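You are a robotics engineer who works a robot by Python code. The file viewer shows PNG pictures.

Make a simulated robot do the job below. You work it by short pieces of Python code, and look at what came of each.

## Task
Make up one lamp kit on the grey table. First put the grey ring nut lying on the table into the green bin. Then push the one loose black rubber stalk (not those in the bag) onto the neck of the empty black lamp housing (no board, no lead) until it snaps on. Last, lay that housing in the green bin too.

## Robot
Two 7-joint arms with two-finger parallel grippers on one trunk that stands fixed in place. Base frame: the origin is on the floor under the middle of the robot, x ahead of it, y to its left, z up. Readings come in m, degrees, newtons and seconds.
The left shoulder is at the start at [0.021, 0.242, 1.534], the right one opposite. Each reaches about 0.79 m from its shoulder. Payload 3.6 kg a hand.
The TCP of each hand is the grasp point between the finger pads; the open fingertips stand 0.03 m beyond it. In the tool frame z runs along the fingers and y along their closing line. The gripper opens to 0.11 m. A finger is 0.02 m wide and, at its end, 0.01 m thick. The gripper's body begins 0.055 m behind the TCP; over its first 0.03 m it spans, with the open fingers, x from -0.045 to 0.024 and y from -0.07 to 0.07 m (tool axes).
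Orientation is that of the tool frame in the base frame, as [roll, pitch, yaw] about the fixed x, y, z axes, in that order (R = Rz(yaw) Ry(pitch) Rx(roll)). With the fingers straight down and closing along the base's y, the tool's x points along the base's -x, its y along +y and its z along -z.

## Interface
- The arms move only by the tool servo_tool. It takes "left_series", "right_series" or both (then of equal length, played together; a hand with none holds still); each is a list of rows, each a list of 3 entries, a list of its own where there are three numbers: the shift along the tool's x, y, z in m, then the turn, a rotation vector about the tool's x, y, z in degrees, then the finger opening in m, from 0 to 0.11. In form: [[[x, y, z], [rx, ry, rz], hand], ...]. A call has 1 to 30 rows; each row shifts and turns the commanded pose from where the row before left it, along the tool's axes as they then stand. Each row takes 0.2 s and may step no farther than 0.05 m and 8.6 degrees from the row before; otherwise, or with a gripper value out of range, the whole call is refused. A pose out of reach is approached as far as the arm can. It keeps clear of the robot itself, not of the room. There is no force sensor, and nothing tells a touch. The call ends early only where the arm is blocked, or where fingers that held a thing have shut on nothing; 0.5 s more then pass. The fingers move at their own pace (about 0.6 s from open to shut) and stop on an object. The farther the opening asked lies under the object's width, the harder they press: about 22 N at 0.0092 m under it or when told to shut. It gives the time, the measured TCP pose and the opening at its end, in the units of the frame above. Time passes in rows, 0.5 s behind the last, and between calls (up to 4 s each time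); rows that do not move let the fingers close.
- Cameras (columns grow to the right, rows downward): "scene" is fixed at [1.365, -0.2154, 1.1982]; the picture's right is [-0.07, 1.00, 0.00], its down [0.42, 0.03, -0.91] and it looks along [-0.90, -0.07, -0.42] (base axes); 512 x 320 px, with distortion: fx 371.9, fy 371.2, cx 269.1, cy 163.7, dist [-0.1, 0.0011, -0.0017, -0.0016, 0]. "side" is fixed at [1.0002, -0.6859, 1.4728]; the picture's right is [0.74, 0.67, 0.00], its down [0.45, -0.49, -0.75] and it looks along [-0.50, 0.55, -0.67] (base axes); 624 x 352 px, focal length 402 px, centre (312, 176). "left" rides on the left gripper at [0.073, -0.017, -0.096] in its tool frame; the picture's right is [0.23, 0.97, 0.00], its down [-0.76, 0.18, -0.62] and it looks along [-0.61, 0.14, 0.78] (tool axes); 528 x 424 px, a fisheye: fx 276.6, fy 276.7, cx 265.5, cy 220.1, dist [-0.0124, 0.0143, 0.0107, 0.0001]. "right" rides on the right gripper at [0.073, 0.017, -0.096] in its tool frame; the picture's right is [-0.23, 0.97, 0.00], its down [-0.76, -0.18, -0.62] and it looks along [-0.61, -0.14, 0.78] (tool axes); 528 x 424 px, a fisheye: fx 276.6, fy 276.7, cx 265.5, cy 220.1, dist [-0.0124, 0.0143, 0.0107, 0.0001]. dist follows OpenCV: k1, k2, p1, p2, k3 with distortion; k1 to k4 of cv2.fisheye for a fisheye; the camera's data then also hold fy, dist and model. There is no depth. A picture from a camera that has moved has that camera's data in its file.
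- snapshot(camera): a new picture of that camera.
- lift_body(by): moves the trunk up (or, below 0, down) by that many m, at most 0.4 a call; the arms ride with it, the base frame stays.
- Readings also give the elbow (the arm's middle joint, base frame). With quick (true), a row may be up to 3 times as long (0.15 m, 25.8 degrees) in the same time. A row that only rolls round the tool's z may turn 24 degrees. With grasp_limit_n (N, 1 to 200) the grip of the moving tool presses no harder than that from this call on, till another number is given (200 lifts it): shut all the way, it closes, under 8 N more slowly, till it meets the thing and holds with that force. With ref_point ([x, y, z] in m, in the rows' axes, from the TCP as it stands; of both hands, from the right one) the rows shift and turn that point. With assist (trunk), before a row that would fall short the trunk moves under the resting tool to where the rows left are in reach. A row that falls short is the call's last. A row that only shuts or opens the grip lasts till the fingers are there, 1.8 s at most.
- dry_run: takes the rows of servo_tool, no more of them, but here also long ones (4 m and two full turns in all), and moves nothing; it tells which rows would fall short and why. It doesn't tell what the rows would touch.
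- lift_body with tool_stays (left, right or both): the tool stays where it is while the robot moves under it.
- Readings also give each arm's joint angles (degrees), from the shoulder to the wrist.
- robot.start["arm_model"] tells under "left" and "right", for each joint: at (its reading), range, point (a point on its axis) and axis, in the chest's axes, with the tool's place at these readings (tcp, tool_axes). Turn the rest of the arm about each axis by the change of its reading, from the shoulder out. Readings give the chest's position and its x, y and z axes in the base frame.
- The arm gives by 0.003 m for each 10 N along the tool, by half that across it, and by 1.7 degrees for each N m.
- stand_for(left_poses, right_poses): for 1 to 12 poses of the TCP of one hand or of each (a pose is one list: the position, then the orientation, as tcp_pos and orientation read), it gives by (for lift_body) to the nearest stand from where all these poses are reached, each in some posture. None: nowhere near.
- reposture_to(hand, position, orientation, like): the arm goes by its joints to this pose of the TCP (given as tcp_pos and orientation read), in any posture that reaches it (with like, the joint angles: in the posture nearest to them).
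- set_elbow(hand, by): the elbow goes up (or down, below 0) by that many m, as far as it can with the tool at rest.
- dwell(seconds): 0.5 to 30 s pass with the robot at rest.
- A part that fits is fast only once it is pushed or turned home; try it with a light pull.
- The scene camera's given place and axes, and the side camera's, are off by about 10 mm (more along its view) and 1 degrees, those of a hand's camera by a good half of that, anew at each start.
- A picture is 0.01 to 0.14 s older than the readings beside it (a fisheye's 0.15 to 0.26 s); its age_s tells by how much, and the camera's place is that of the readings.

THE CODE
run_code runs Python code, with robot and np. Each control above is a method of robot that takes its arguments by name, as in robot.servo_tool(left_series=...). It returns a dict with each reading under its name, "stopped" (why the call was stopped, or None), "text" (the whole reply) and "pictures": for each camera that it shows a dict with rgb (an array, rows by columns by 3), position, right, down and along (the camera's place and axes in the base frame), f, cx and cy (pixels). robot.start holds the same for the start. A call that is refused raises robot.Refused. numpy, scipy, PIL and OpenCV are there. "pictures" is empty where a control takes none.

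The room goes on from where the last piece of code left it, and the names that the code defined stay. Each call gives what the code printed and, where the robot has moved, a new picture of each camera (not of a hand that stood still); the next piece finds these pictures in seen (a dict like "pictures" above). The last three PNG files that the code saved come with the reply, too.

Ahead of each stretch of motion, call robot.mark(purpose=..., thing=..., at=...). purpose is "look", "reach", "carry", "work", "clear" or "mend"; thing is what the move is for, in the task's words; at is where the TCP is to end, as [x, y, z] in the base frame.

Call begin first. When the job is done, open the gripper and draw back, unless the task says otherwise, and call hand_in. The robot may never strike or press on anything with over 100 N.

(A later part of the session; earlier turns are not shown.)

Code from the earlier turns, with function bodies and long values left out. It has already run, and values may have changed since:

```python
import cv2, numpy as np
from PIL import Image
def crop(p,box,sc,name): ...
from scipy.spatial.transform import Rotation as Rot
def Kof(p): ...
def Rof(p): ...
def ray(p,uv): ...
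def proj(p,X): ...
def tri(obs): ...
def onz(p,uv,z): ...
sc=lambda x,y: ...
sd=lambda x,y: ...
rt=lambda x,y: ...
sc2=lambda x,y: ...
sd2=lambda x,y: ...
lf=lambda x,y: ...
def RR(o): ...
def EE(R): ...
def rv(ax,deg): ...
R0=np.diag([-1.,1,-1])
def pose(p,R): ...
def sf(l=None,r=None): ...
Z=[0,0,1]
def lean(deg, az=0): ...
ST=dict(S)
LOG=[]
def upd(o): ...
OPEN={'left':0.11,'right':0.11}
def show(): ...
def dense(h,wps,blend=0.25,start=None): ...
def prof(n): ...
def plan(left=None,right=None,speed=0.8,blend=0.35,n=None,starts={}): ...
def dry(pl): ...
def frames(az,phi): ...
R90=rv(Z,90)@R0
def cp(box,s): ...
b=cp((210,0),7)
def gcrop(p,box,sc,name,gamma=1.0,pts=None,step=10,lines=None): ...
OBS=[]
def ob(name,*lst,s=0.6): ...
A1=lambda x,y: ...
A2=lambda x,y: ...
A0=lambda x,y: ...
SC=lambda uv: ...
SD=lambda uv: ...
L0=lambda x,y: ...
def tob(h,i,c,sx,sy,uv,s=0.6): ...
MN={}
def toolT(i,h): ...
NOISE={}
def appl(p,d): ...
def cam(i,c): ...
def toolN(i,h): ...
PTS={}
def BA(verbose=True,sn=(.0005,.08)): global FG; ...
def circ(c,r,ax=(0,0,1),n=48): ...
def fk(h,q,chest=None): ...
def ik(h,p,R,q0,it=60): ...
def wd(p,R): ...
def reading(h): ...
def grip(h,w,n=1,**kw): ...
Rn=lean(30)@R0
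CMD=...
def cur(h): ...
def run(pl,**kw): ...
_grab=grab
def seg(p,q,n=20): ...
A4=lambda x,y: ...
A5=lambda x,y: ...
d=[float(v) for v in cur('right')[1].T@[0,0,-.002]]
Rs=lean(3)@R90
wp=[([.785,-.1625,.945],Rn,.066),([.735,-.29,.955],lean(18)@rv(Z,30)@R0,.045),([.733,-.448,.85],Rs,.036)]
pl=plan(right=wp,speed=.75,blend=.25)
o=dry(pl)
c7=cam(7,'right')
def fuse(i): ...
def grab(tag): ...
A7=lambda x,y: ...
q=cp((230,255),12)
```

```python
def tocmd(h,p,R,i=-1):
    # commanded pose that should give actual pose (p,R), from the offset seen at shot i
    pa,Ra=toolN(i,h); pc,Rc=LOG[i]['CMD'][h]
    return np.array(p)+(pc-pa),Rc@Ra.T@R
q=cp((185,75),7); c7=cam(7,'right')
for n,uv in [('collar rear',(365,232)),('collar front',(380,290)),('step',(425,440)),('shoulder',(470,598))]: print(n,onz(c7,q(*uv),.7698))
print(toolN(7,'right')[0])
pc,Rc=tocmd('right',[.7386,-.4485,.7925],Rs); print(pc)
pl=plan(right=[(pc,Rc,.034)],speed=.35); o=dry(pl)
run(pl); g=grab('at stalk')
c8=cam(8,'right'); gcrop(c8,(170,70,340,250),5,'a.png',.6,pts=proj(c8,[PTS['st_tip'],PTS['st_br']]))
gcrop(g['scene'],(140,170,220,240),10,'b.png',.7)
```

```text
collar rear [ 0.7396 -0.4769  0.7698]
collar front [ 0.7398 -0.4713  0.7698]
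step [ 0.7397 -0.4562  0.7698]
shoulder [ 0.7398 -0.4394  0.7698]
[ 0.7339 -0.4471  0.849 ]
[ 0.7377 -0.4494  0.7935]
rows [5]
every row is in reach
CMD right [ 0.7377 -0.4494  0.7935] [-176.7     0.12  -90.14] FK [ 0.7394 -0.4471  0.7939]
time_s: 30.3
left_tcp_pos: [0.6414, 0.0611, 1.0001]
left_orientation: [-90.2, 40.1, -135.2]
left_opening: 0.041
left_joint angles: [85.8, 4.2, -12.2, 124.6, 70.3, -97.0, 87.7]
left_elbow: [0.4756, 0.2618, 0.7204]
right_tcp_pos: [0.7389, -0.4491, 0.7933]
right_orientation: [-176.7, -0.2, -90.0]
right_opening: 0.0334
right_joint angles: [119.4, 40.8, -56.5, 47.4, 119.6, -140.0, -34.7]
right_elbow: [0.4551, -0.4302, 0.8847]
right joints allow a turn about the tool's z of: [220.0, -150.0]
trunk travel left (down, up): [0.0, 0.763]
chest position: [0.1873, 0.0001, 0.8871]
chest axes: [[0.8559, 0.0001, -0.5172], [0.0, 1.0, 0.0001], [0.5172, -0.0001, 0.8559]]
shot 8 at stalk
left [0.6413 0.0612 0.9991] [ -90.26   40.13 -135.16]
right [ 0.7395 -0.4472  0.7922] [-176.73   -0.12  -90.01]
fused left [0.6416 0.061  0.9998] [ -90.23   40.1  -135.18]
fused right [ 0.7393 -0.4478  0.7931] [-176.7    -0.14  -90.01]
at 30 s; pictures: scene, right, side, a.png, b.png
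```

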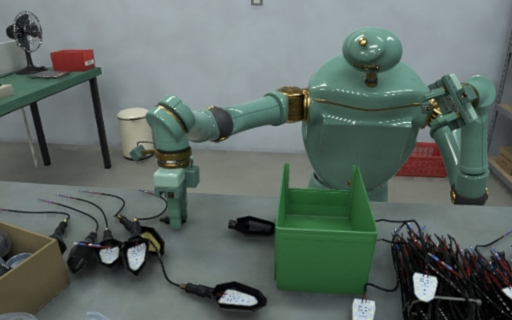

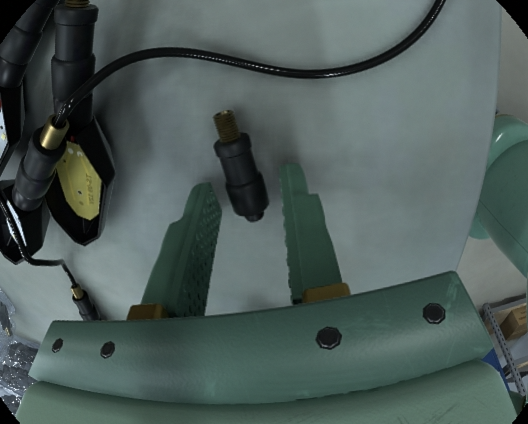

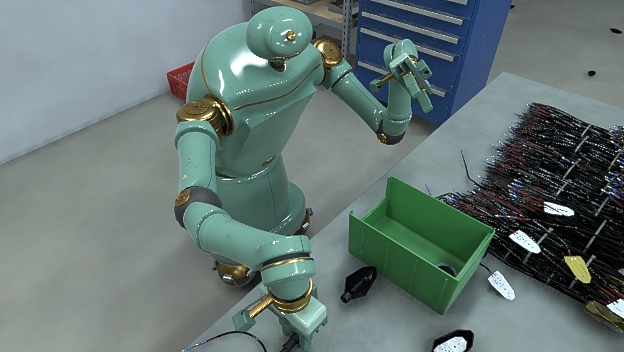

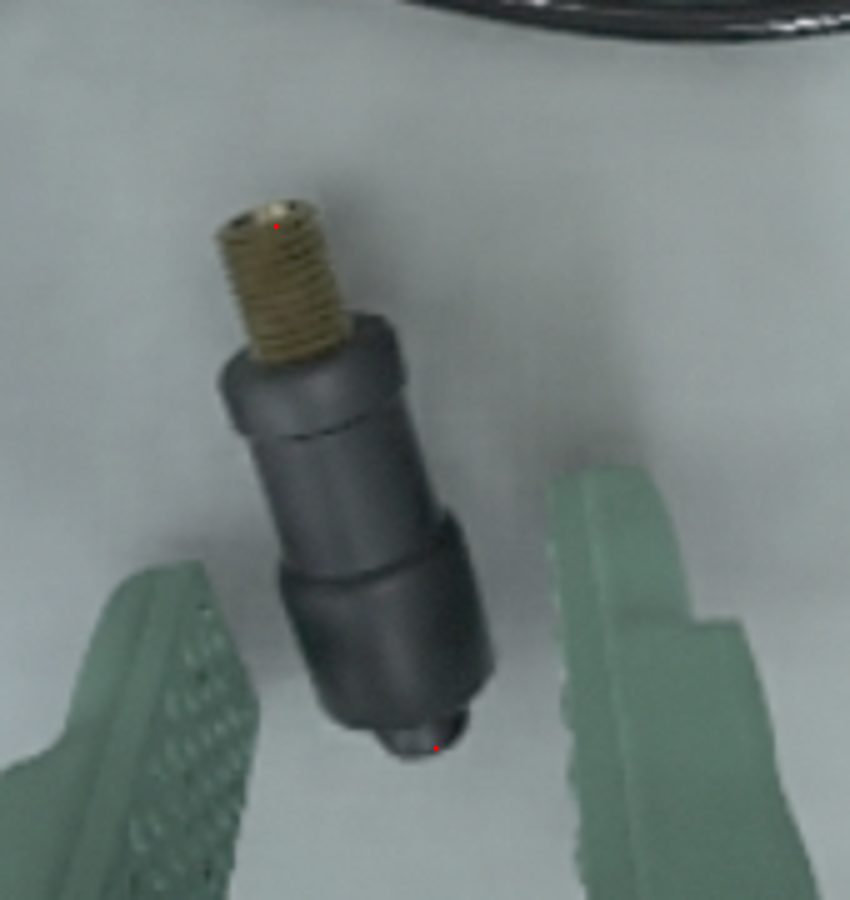

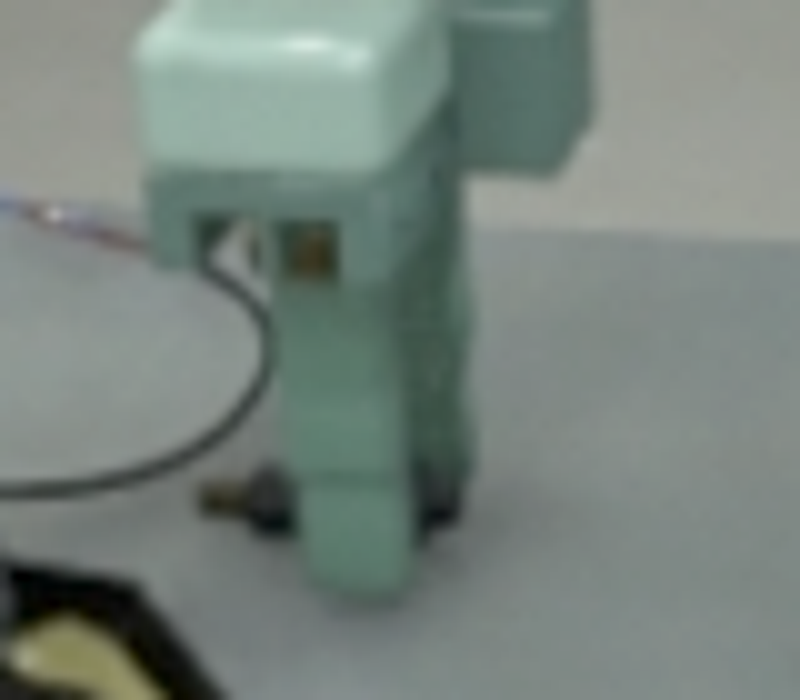

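```python
grip('right',.005); g=grab('stalk gripped')
RLh,RRh=frames(-45,40); AX=RLh[:,2]
H=np.array([.725,-.145,.975])
pR=H-.0225*RRh[:,2]; pL=H-AX*(.029+.012+.045)
wpR=[([.73,-.44,.88],lean(10)@rv(Z,80)@R0,.005),([.71,-.32,.985],lean(25,15)@rv(Z,20)@R0,.005),(pR,RRh,.005)]
pl=plan(right=wpR,left=[(pL,RLh,.036)],speed=.8,blend=.5); o=dry(pl)
print(ik('left',pL,RLh,ST['left_joint angles']),ik('right',pR,RRh,[128,16,-52,64,105,-134,85]))
gcrop(g['right'],(170,70,340,250),5,'a.png',.6)
```

```text
CMD right [ 0.7377 -0.4494  0.7935] [-176.7     0.12  -90.14] FK [ 0.7391 -0.4477  0.7937]
time_s: 30.8
left_tcp_pos: [0.6415, 0.0611, 1.0]
left_orientation: [-90.2, 40.1, -135.2]
left_opening: 0.041
left_joint angles: [85.7, 4.2, -12.2, 124.7, 70.2, -97.0, 87.7]
left_elbow: [0.4756, 0.2618, 0.7204]
right_tcp_pos: [0.7388, -0.4492, 0.7931]
right_orientation: [-176.8, -0.1, -90.0]
right_opening: 0.0167
right_joint angles: [119.4, 40.8, -56.5, 47.3, 119.6, -140.1, -34.7]
right_elbow: [0.4551, -0.4302, 0.8847]
right joints allow a turn about the tool's z of: [220.0, -150.0]
trunk travel left (down, up): [0.0, 0.763]
chest position: [0.1873, 0.0001, 0.8871]
chest axes: [[0.8559, 0.0001, -0.5172], [0.0, 1.0, 0.0001], [0.5172, -0.0001, 0.8559]]
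shot 9 stalk gripped
left [0.6414 0.0612 0.9989] [ -90.26   40.12 -135.17]
right [ 0.7394 -0.4473  0.792 ] [-176.79   -0.1   -90.01]
fused left [0.6417 0.0611 0.9996] [ -90.22   40.1  -135.15]
fused right [ 0.7391 -0.4481  0.7929] [-176.78   -0.11  -90.02]
rows [25, 25]
every row is in reach
(array([ 84., -12., -28., 110.,  43., -82.,  82.]), 0.0, array([0.461 , 0.1617, 0.7168])) (array([ 128.,   30.,  -47.,   80.,  124., -119.,  135.]), 0.0, array([ 0.481 , -0.3786,  0.9297]))
at 31 s; pictures: scene, right, side, a.png
```

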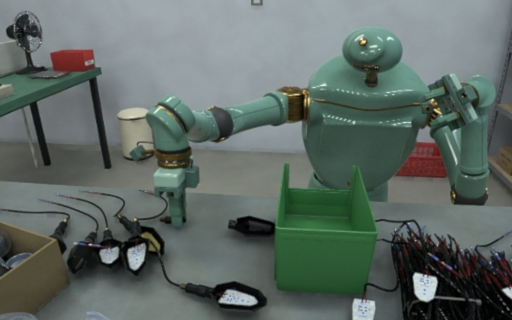

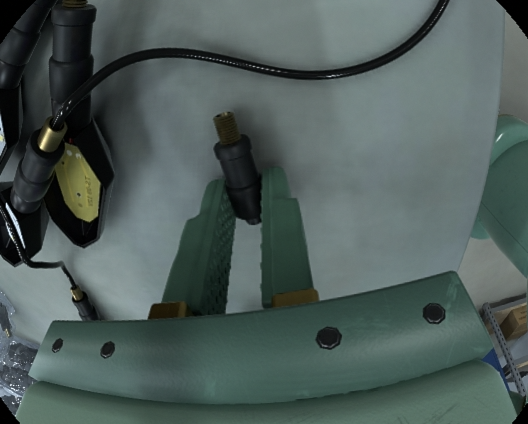

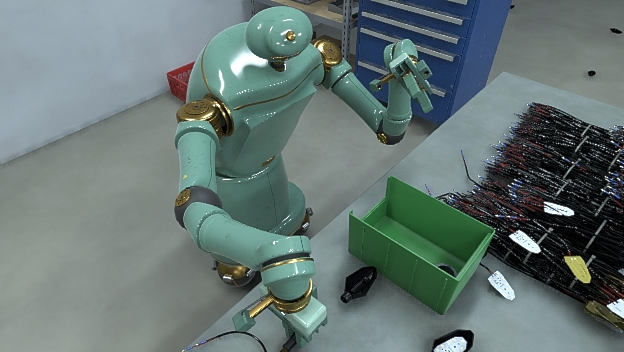

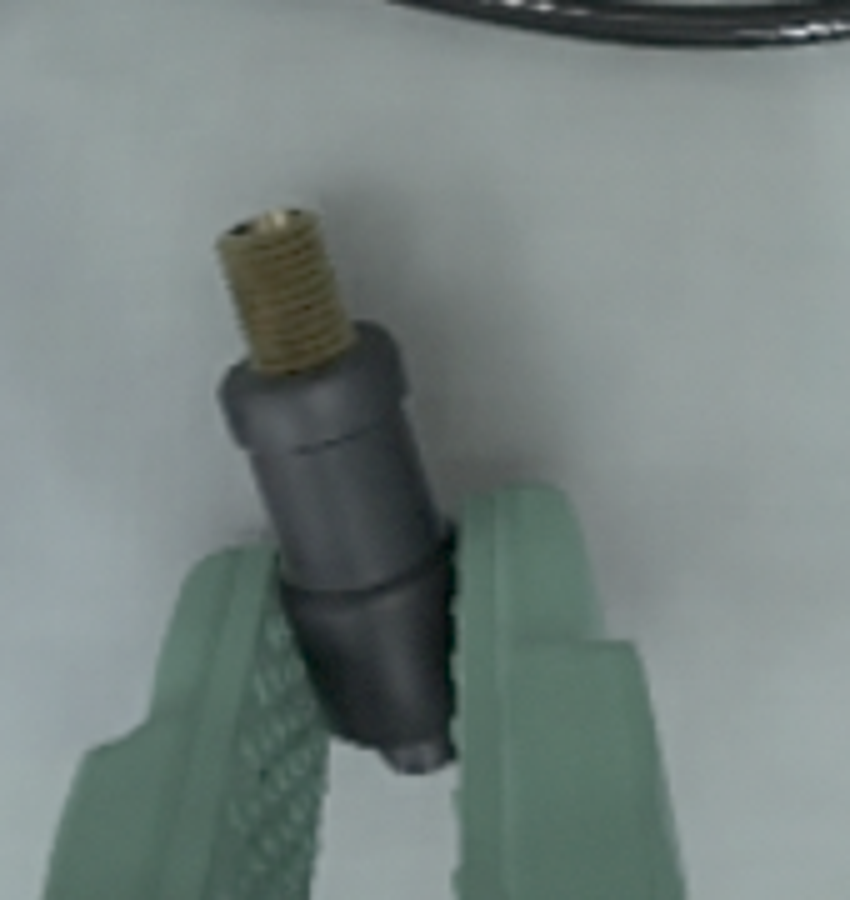

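```python
robot.mark(purpose='carry',thing='black rubber stalk',at=[float(v) for v in pR])
run(pl); g=grab('handover standoff')
gcrop(g['right'],(100,0,380,250),4,'a.png',.6); gcrop(g['left'],(170,70,370,260),5,'b.png',.6); gcrop(g['scene'],(280,50,430,170),7,'c.png',.7)
```

```text
CMD left [ 0.6642 -0.0842  0.975 ] [ -90.   40. -135.] FK [0.6456 0.0356 0.9959]
CMD right [ 0.7148 -0.1552  0.9922] [140.   0. 135.] FK [ 0.7284 -0.4159  0.8993]
time_s: 32.2
left_tcp_pos: [0.6452, 0.0344, 0.9948]
left_orientation: [-90.2, 40.1, -135.0]
left_opening: 0.041
left_joint angles: [85.5, 1.3, -15.5, 123.2, 65.1, -95.0, 87.0]
left_elbow: [0.4752, 0.2378, 0.7181]
right_tcp_pos: [0.7278, -0.4173, 0.8989]
right_orientation: [-169.6, 6.2, -110.0]
right_opening: 0.0049
right_joint angles: [132.0, 43.5, -63.2, 55.4, 132.5, -143.1, -3.4]
right_elbow: [0.438, -0.4352, 0.9362]
left joints allow a turn about the tool's z of: [350.0, -100.0]
right joints allow a turn about the tool's z of: [210.0, -180.0]
trunk travel left (down, up): [0.0, 0.763]
chest position: [0.1871, 0.0003, 0.8871]
chest axes: [[0.856, 0.0, -0.5171], [0.0, 1.0, -0.0001], [0.5171, 0.0001, 0.856]]
stopped in row 6 (right hand): the held thing left the tool; the commanded pose is now the measured one
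shot 10 handover standoff
left [0.6463 0.0357 0.9958] [ -90.26   40.12 -135.16]
right [ 0.7282 -0.4159  0.8992] [-169.59    6.25 -109.89]
fused left [0.6457 0.0352 0.9955] [ -90.21   40.14 -135.09]
fused right [ 0.7281 -0.4164  0.8992] [-169.61    6.22 -109.93]
at 32 s; pictures: scene, right, left, side, a.png, b.png, c.png
```

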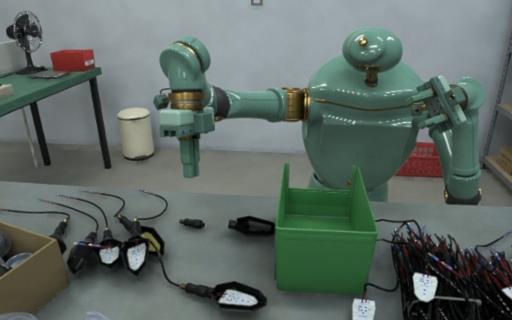

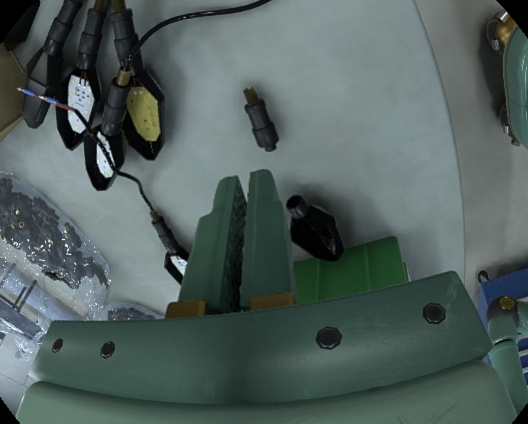

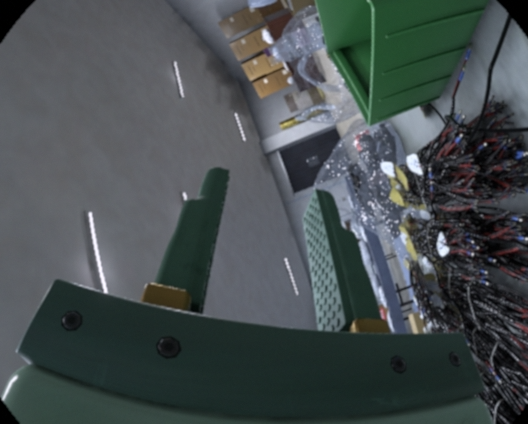

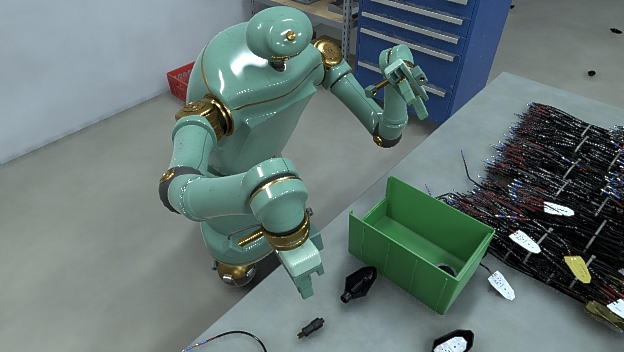

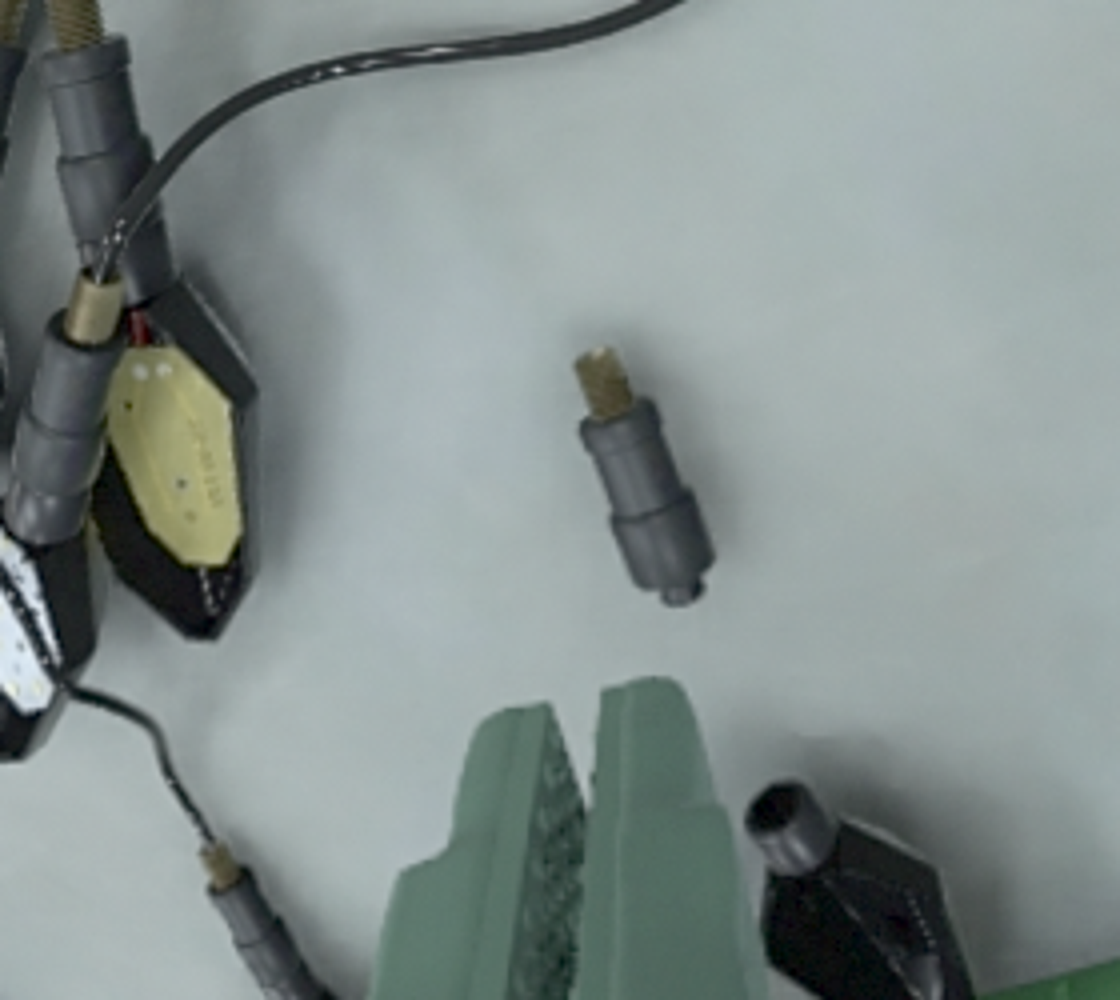

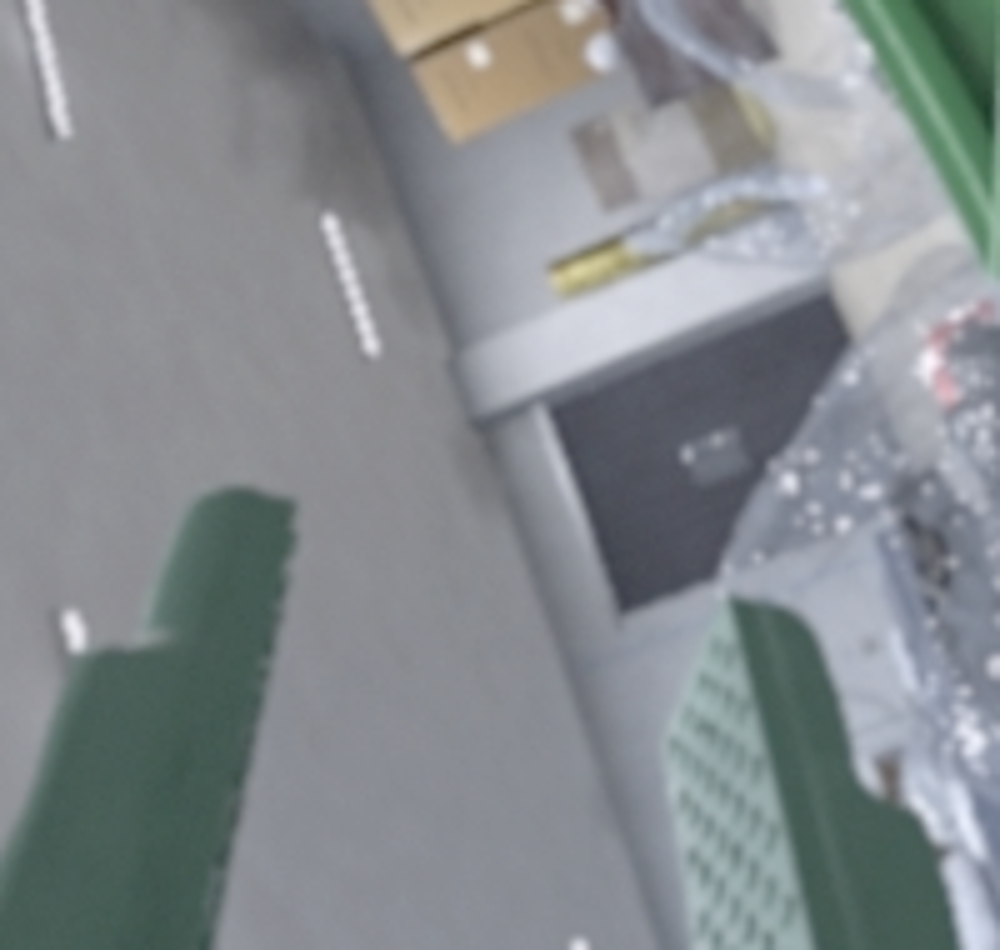

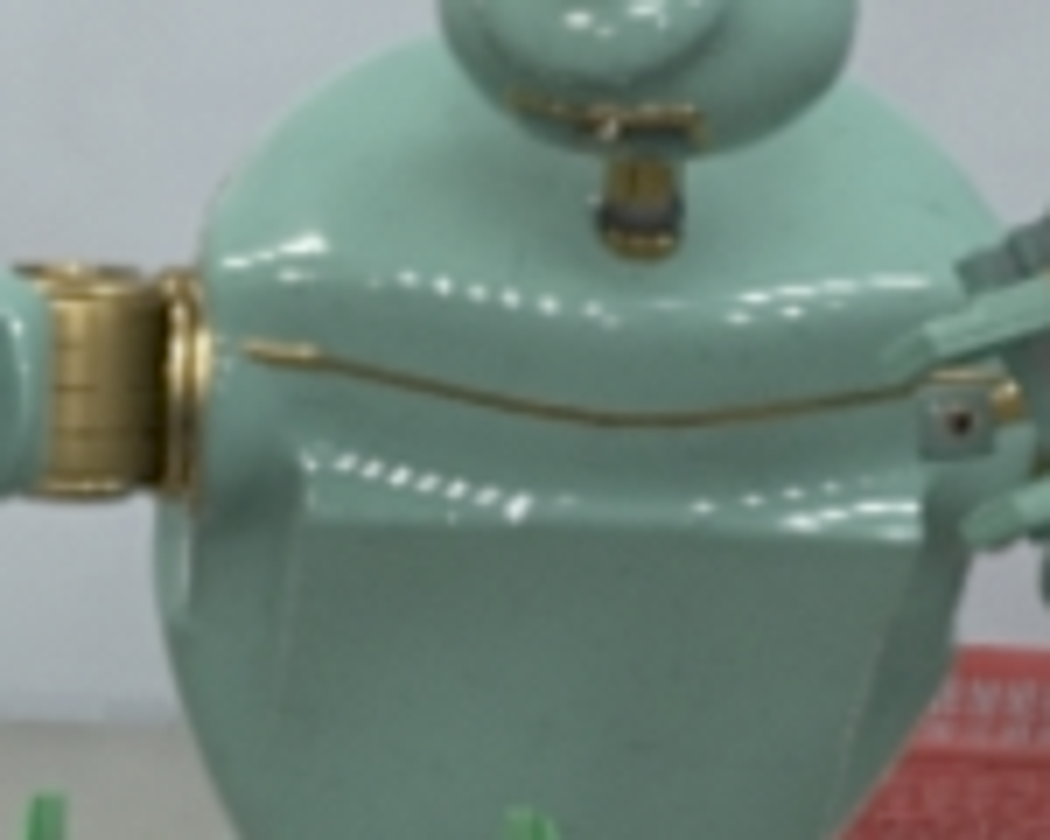

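```python
for h in('left','right'): CMD[h]=toolT(10,h)
LOG[10]['CMD']={h:cur(h) for h in CMD}; OPEN['right']=.005; OPEN['left']=.04
q=cp((170,70),5)
ob('st_br',(8,'right',q(268,220))); ob('st_tip',(8,'right',q(424,727)))
tob('right',8,'right',1,-1,q(201,561));tob('right',8,'right',-1,-1,q(261,712));tob('right',8,'right',1,1,q(549,480))
q=cp((100,0),4); tob('right',10,'right',1,-1,q(549,701));tob('right',10,'right',1,1,q(600,690))
ob('neck',(10,'right',q(777,809)))
BA(sn=(.0007,.1))
gcrop(LOG[10]['scene'],(165,200,285,245),10,'a.png',.6); gcrop(LOG[10]['side'],(285,255,390,345),10,'b.png',.6); gcrop(LOG[10]['right'],(275,185,355,270),11,'c.png',.45)
```

```text
rms 0.572718910954763
right [ 0.0073 -0.0043  0.0071] [-0.0401  0.3662  0.593 ] +- [0.0004 0.0008 0.0009]
left [-0.0014 -0.0077  0.0074] [-0.2844  0.1839 -0.6507] +- [0.0005 0.0009 0.001 ]
scene [ 0.0104  0.0029 -0.0007] [ 0.3018 -0.7357 -0.7813] +- [0.0029 0.0032 0.0026]
side [-0.0013  0.0026  0.01  ] [ 0.0442 -0.2587 -0.1305] +- [0.0055 0.0045 0.0026]
FG [0.0097 0.0008 0.0288]
('bin_fr', 3, 'left', array([ 1.8113, -0.4086]))
('w1', 4, 'right', array([ 1.7926, -0.0843]))
('neck', 2, 'right', array([1.142 , 1.3098]))
('neck', 10, 'right', array([-0.0033, -1.4292]))
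('lefttip', 1, 'left', array([ 1.1939, -1.0311]))
('righttip', 3, 'side', array([ 0.5467, -1.6532]))
ba [ 0.8362 -0.9781  0.8496] [0.0039 0.0056 0.0029]
bb [ 0.94   -0.5768  0.8527] [0.0016 0.0012 0.0016]
bc [ 0.8364 -0.9782  0.7606] [0.0042 0.0062 0.0038]
bin_farl [ 0.9133 -0.0884  0.8863] [0.0014 0.0009 0.0011]
bin_fl [ 0.6831 -0.2256  0.8856] [0.001  0.0009 0.0012]
bin_floor [ 0.688  -0.0945  0.7671] [0.0024 0.0017 0.0025]
bin_fr [ 0.9133 -0.2333  0.8853] [0.0012 0.001  0.0014]
bin_nl [ 0.6829 -0.09    0.886 ] [0.0012 0.001  0.0014]
bin_nr [ 0.6846 -0.2351  0.8851] [0.0009 0.0008 0.0012]
fl_farl [ 0.9031 -0.0946  0.7756] [0.0059 0.0021 0.0055]
lab1 [ 0.6822 -0.2136  0.7976] [0.0015 0.0012 0.0018]
lab2 [ 0.6806 -0.2156  0.8228] [0.0017 0.0016 0.0018]
lab3 [ 0.6797 -0.1101  0.8008] [0.0017 0.0011 0.0021]
neck [ 0.7601 -0.3382  0.7815] [0.0008 0.0009 0.0014]
nut [ 0.6343 -0.4344  0.7796] [0.0009 0.0005 0.0012]
st_br [ 0.7403 -0.4888  0.7681] [0.0006 0.0005 0.0013]
st_tip [ 0.7407 -0.4338  0.7698] [0.0006 0.0006 0.0012]
w1 [ 0.6056 -0.5989  0.7626] [0.001  0.0011 0.0015]
w2 [ 0.6321 -0.7367  0.7617] [0.0012 0.0016 0.0018]
w3 [ 0.658  -0.7844  0.7618] [0.0013 0.0018 0.0019]
w4 [ 0.6843 -0.8154  0.7612] [0.0014 0.0019 0.0019]
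w5 [ 0.7401 -0.9168  0.7604] [0.0029 0.005  0.0033]
(0, 'left') [-0.0001  0.0001  0.0001] [-0.0119  0.0049 -0.0278]
(0, 'right') [-0.0003  0.0001 -0.0001] [-0.0255 -0.0635  0.0171]
(1, 'right') [ 0.      0.0006 -0.0007] [ 0.025  -0.0309  0.0702]
(2, 'right') [0.0004 0.0004 0.0002] [-0.111   0.0629 -0.0013]
(3, 'left') [0.0003 0.0001 0.0003] [-0.0292  0.0143  0.0245]
(4, 'right') [ 0.0007 -0.0006  0.0012] [ 0.035   0.0948 -0.0062]
(5, 'right') [-0.0002 -0.0002  0.0001] [ 0.0148 -0.0187 -0.0071]
(7, 'right') [ 0.0006  0.0002 -0.0003] [-0.0256  0.0292  0.0187]
(8, 'right') [ 0.0004  0.0012 -0.0004] [-0.0535  0.0211  0.0036]
(10, 'right') [ 0.     -0.0055 -0.0001] [ 0.1629  0.0014 -0.017 ]
at 32 s; pictures: a.png, b.png, c.png
```

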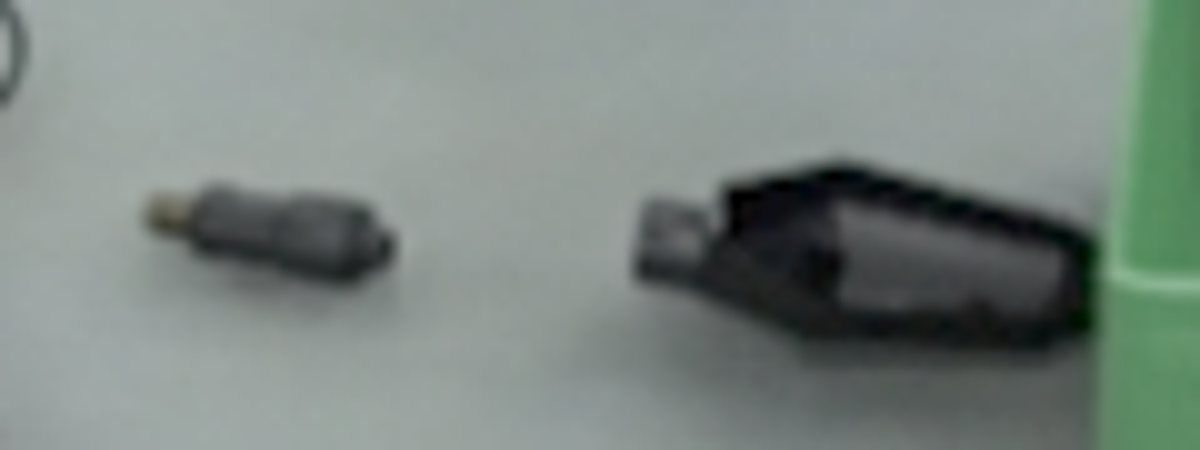

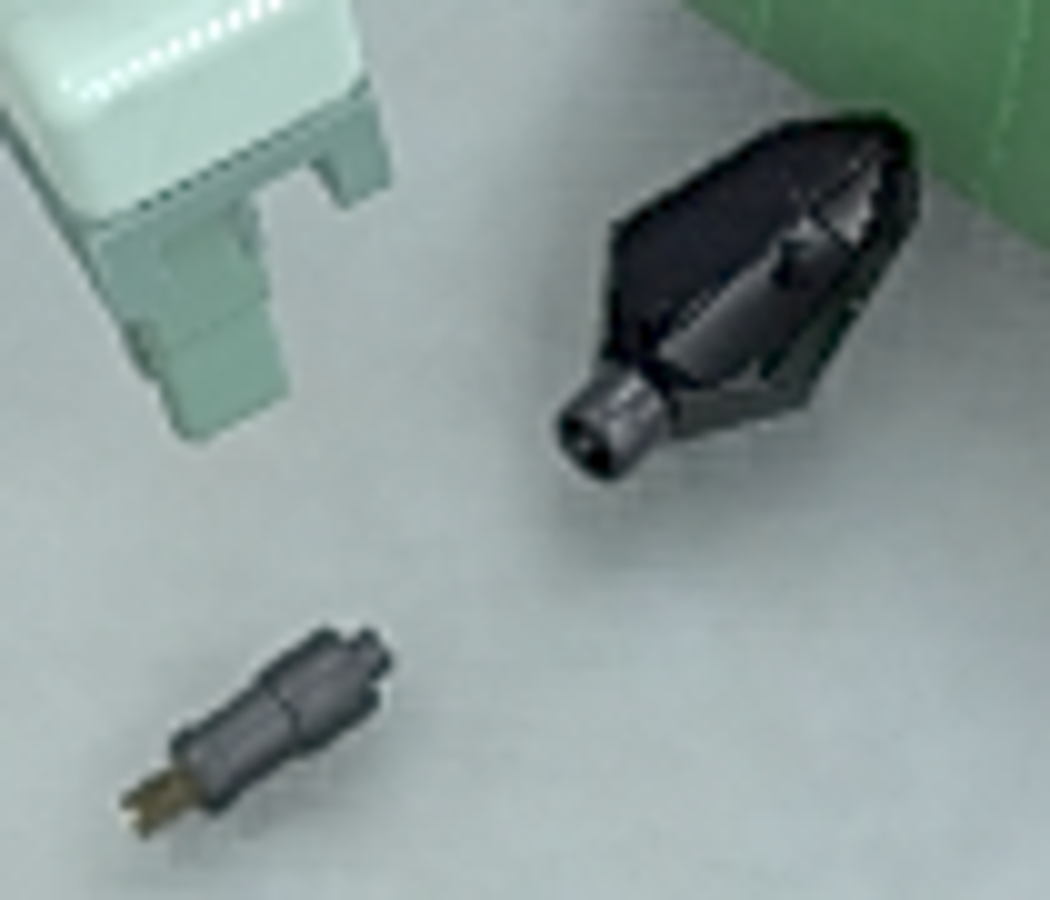

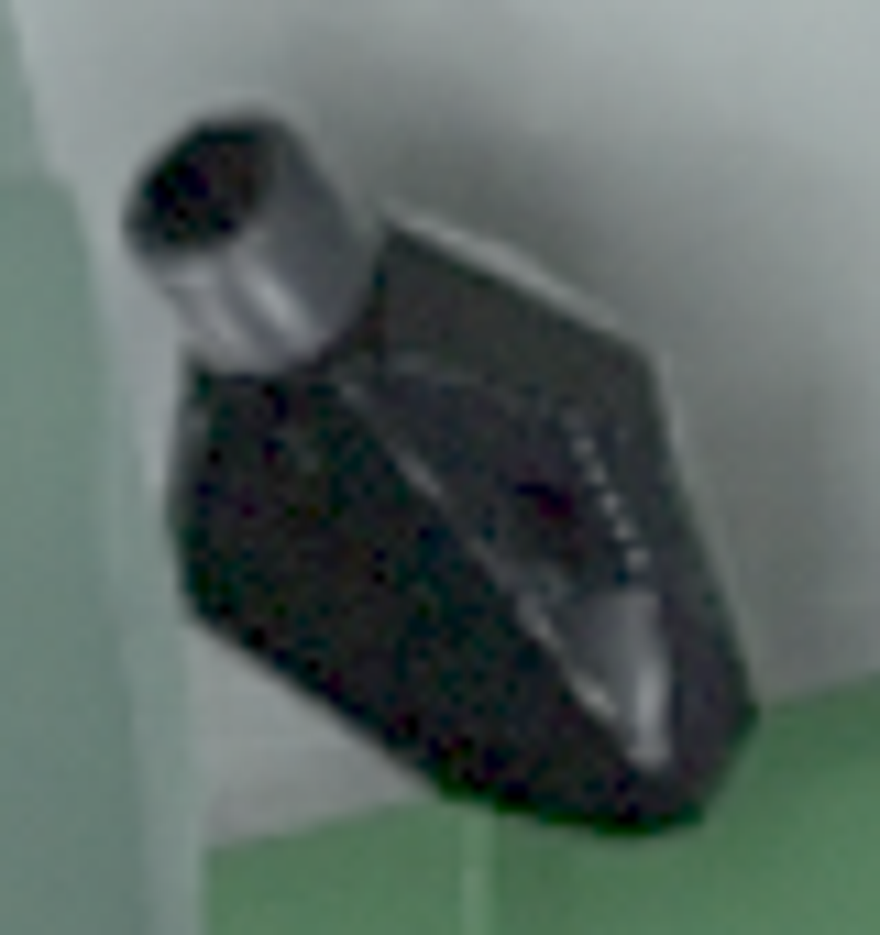

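```python
OBS[:]=[o for o in OBS if o[1]!=10]; NOISE.pop((10,'right'))
o=robot.snapshot(camera='right'); print(o['text']); upd(o)
g=grab('after slip')
c11=cam(11,'right'); print(c11['age_s'])
gcrop(c11,(220,70,360,270),5,'a.png',.55,pts=proj(c11,[PTS['neck']]))
p,R=toolN(8,'right'); print('in tool',R.T@(PTS['st_br']-p),R.T@(PTS['st_tip']-p))
im=Image.new('RGB',(1600,1200)); im.paste(gcrop(LOG[8]['right'],(195,100,295,235),8,None,.5),(0,0)); im.paste(gcrop(LOG[9]['right'],(195,100,295,235),8,None,.5),(800,0)); im.crop((0,0,1600,1080)).save('b.png')
```

```text
taken
shot 11 after slip
left [0.6463 0.0357 0.9958] [ -90.26   40.12 -135.16]
right [ 0.7282 -0.4159  0.8992] [-169.59    6.25 -109.89]
fused left [0.6457 0.0352 0.9955] [ -90.21   40.14 -135.09]
fused right [ 0.7281 -0.4164  0.8992] [-169.61    6.22 -109.93]
0.199
in tool [0.0418 0.0001 0.0262] [-0.0132 -0.0004  0.0245]
at 32 s; pictures: a.png, b.png
```

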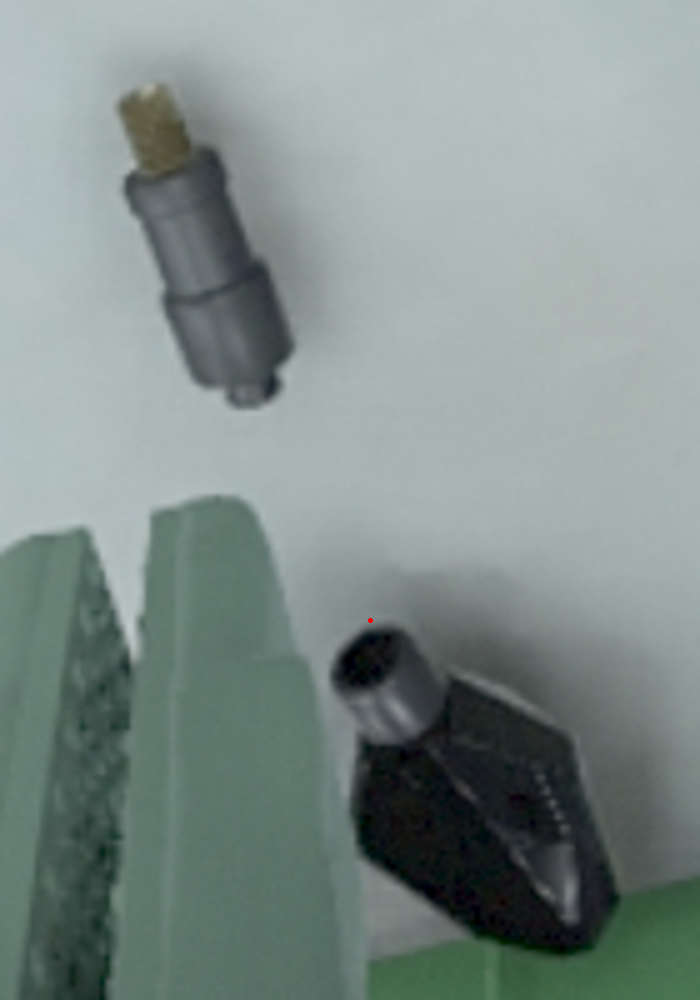

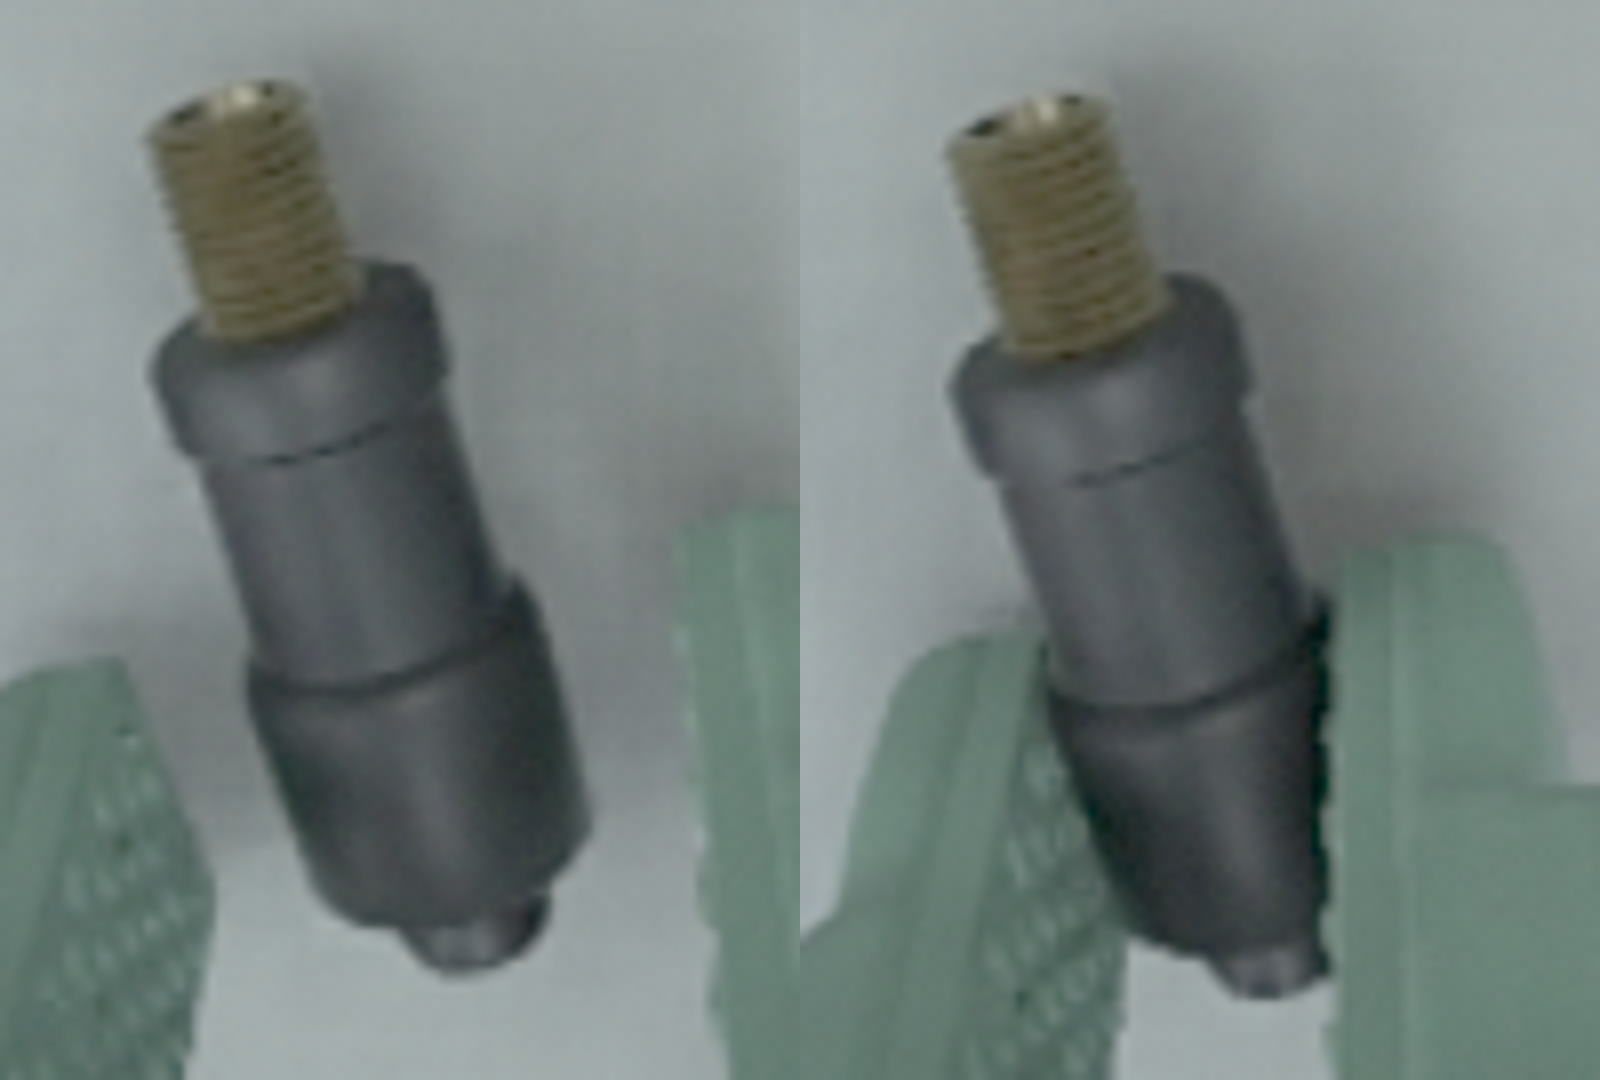

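```python
o=upd(robot.dwell(seconds=0.5)); print(o['text'])
g=grab('after slip rest')
c12=cam(12,'right')
gcrop(c12,(220,60,360,260),5,'a.png',.55,pts=proj(c12,[PTS['neck']]))
gcrop(g['scene'],(165,200,285,245),10,'b.png',.6); gcrop(g['side'],(285,255,390,345),10,'c.png',.6)
```

```text
time_s: 32.8
left_tcp_pos: [0.6453, 0.0339, 0.9947]
left_orientation: [-90.2, 40.1, -135.1]
left_opening: 0.041
left_joint angles: [85.5, 1.2, -15.5, 123.2, 65.0, -95.0, 87.0]
left_elbow: [0.4752, 0.2378, 0.7181]
right_tcp_pos: [0.7277, -0.4177, 0.8986]
right_orientation: [-169.8, 6.3, -109.7]
right_opening: 0.0049
right_joint angles: [132.0, 43.5, -63.1, 55.3, 132.6, -143.2, -3.5]
right_elbow: [0.438, -0.4352, 0.9362]
trunk travel left (down, up): [0.0, 0.763]
chest position: [0.1873, -0.0, 0.8871]
chest axes: [[0.8559, 0.0001, -0.5172], [0.0, 1.0, 0.0002], [0.5172, -0.0002, 0.8559]]
shot 12 after slip rest
left [0.6464 0.0352 0.9957] [ -90.28   40.15 -135.17]
right [ 0.7291 -0.4159  0.899 ] [-169.67    6.18 -109.75]
fused left [0.6458 0.0347 0.9955] [ -90.2    40.15 -135.11]
fused right [ 0.7284 -0.4167  0.899 ] [-169.72    6.26 -109.75]
at 33 s; pictures: scene, side, a.png, b.png, c.png
```

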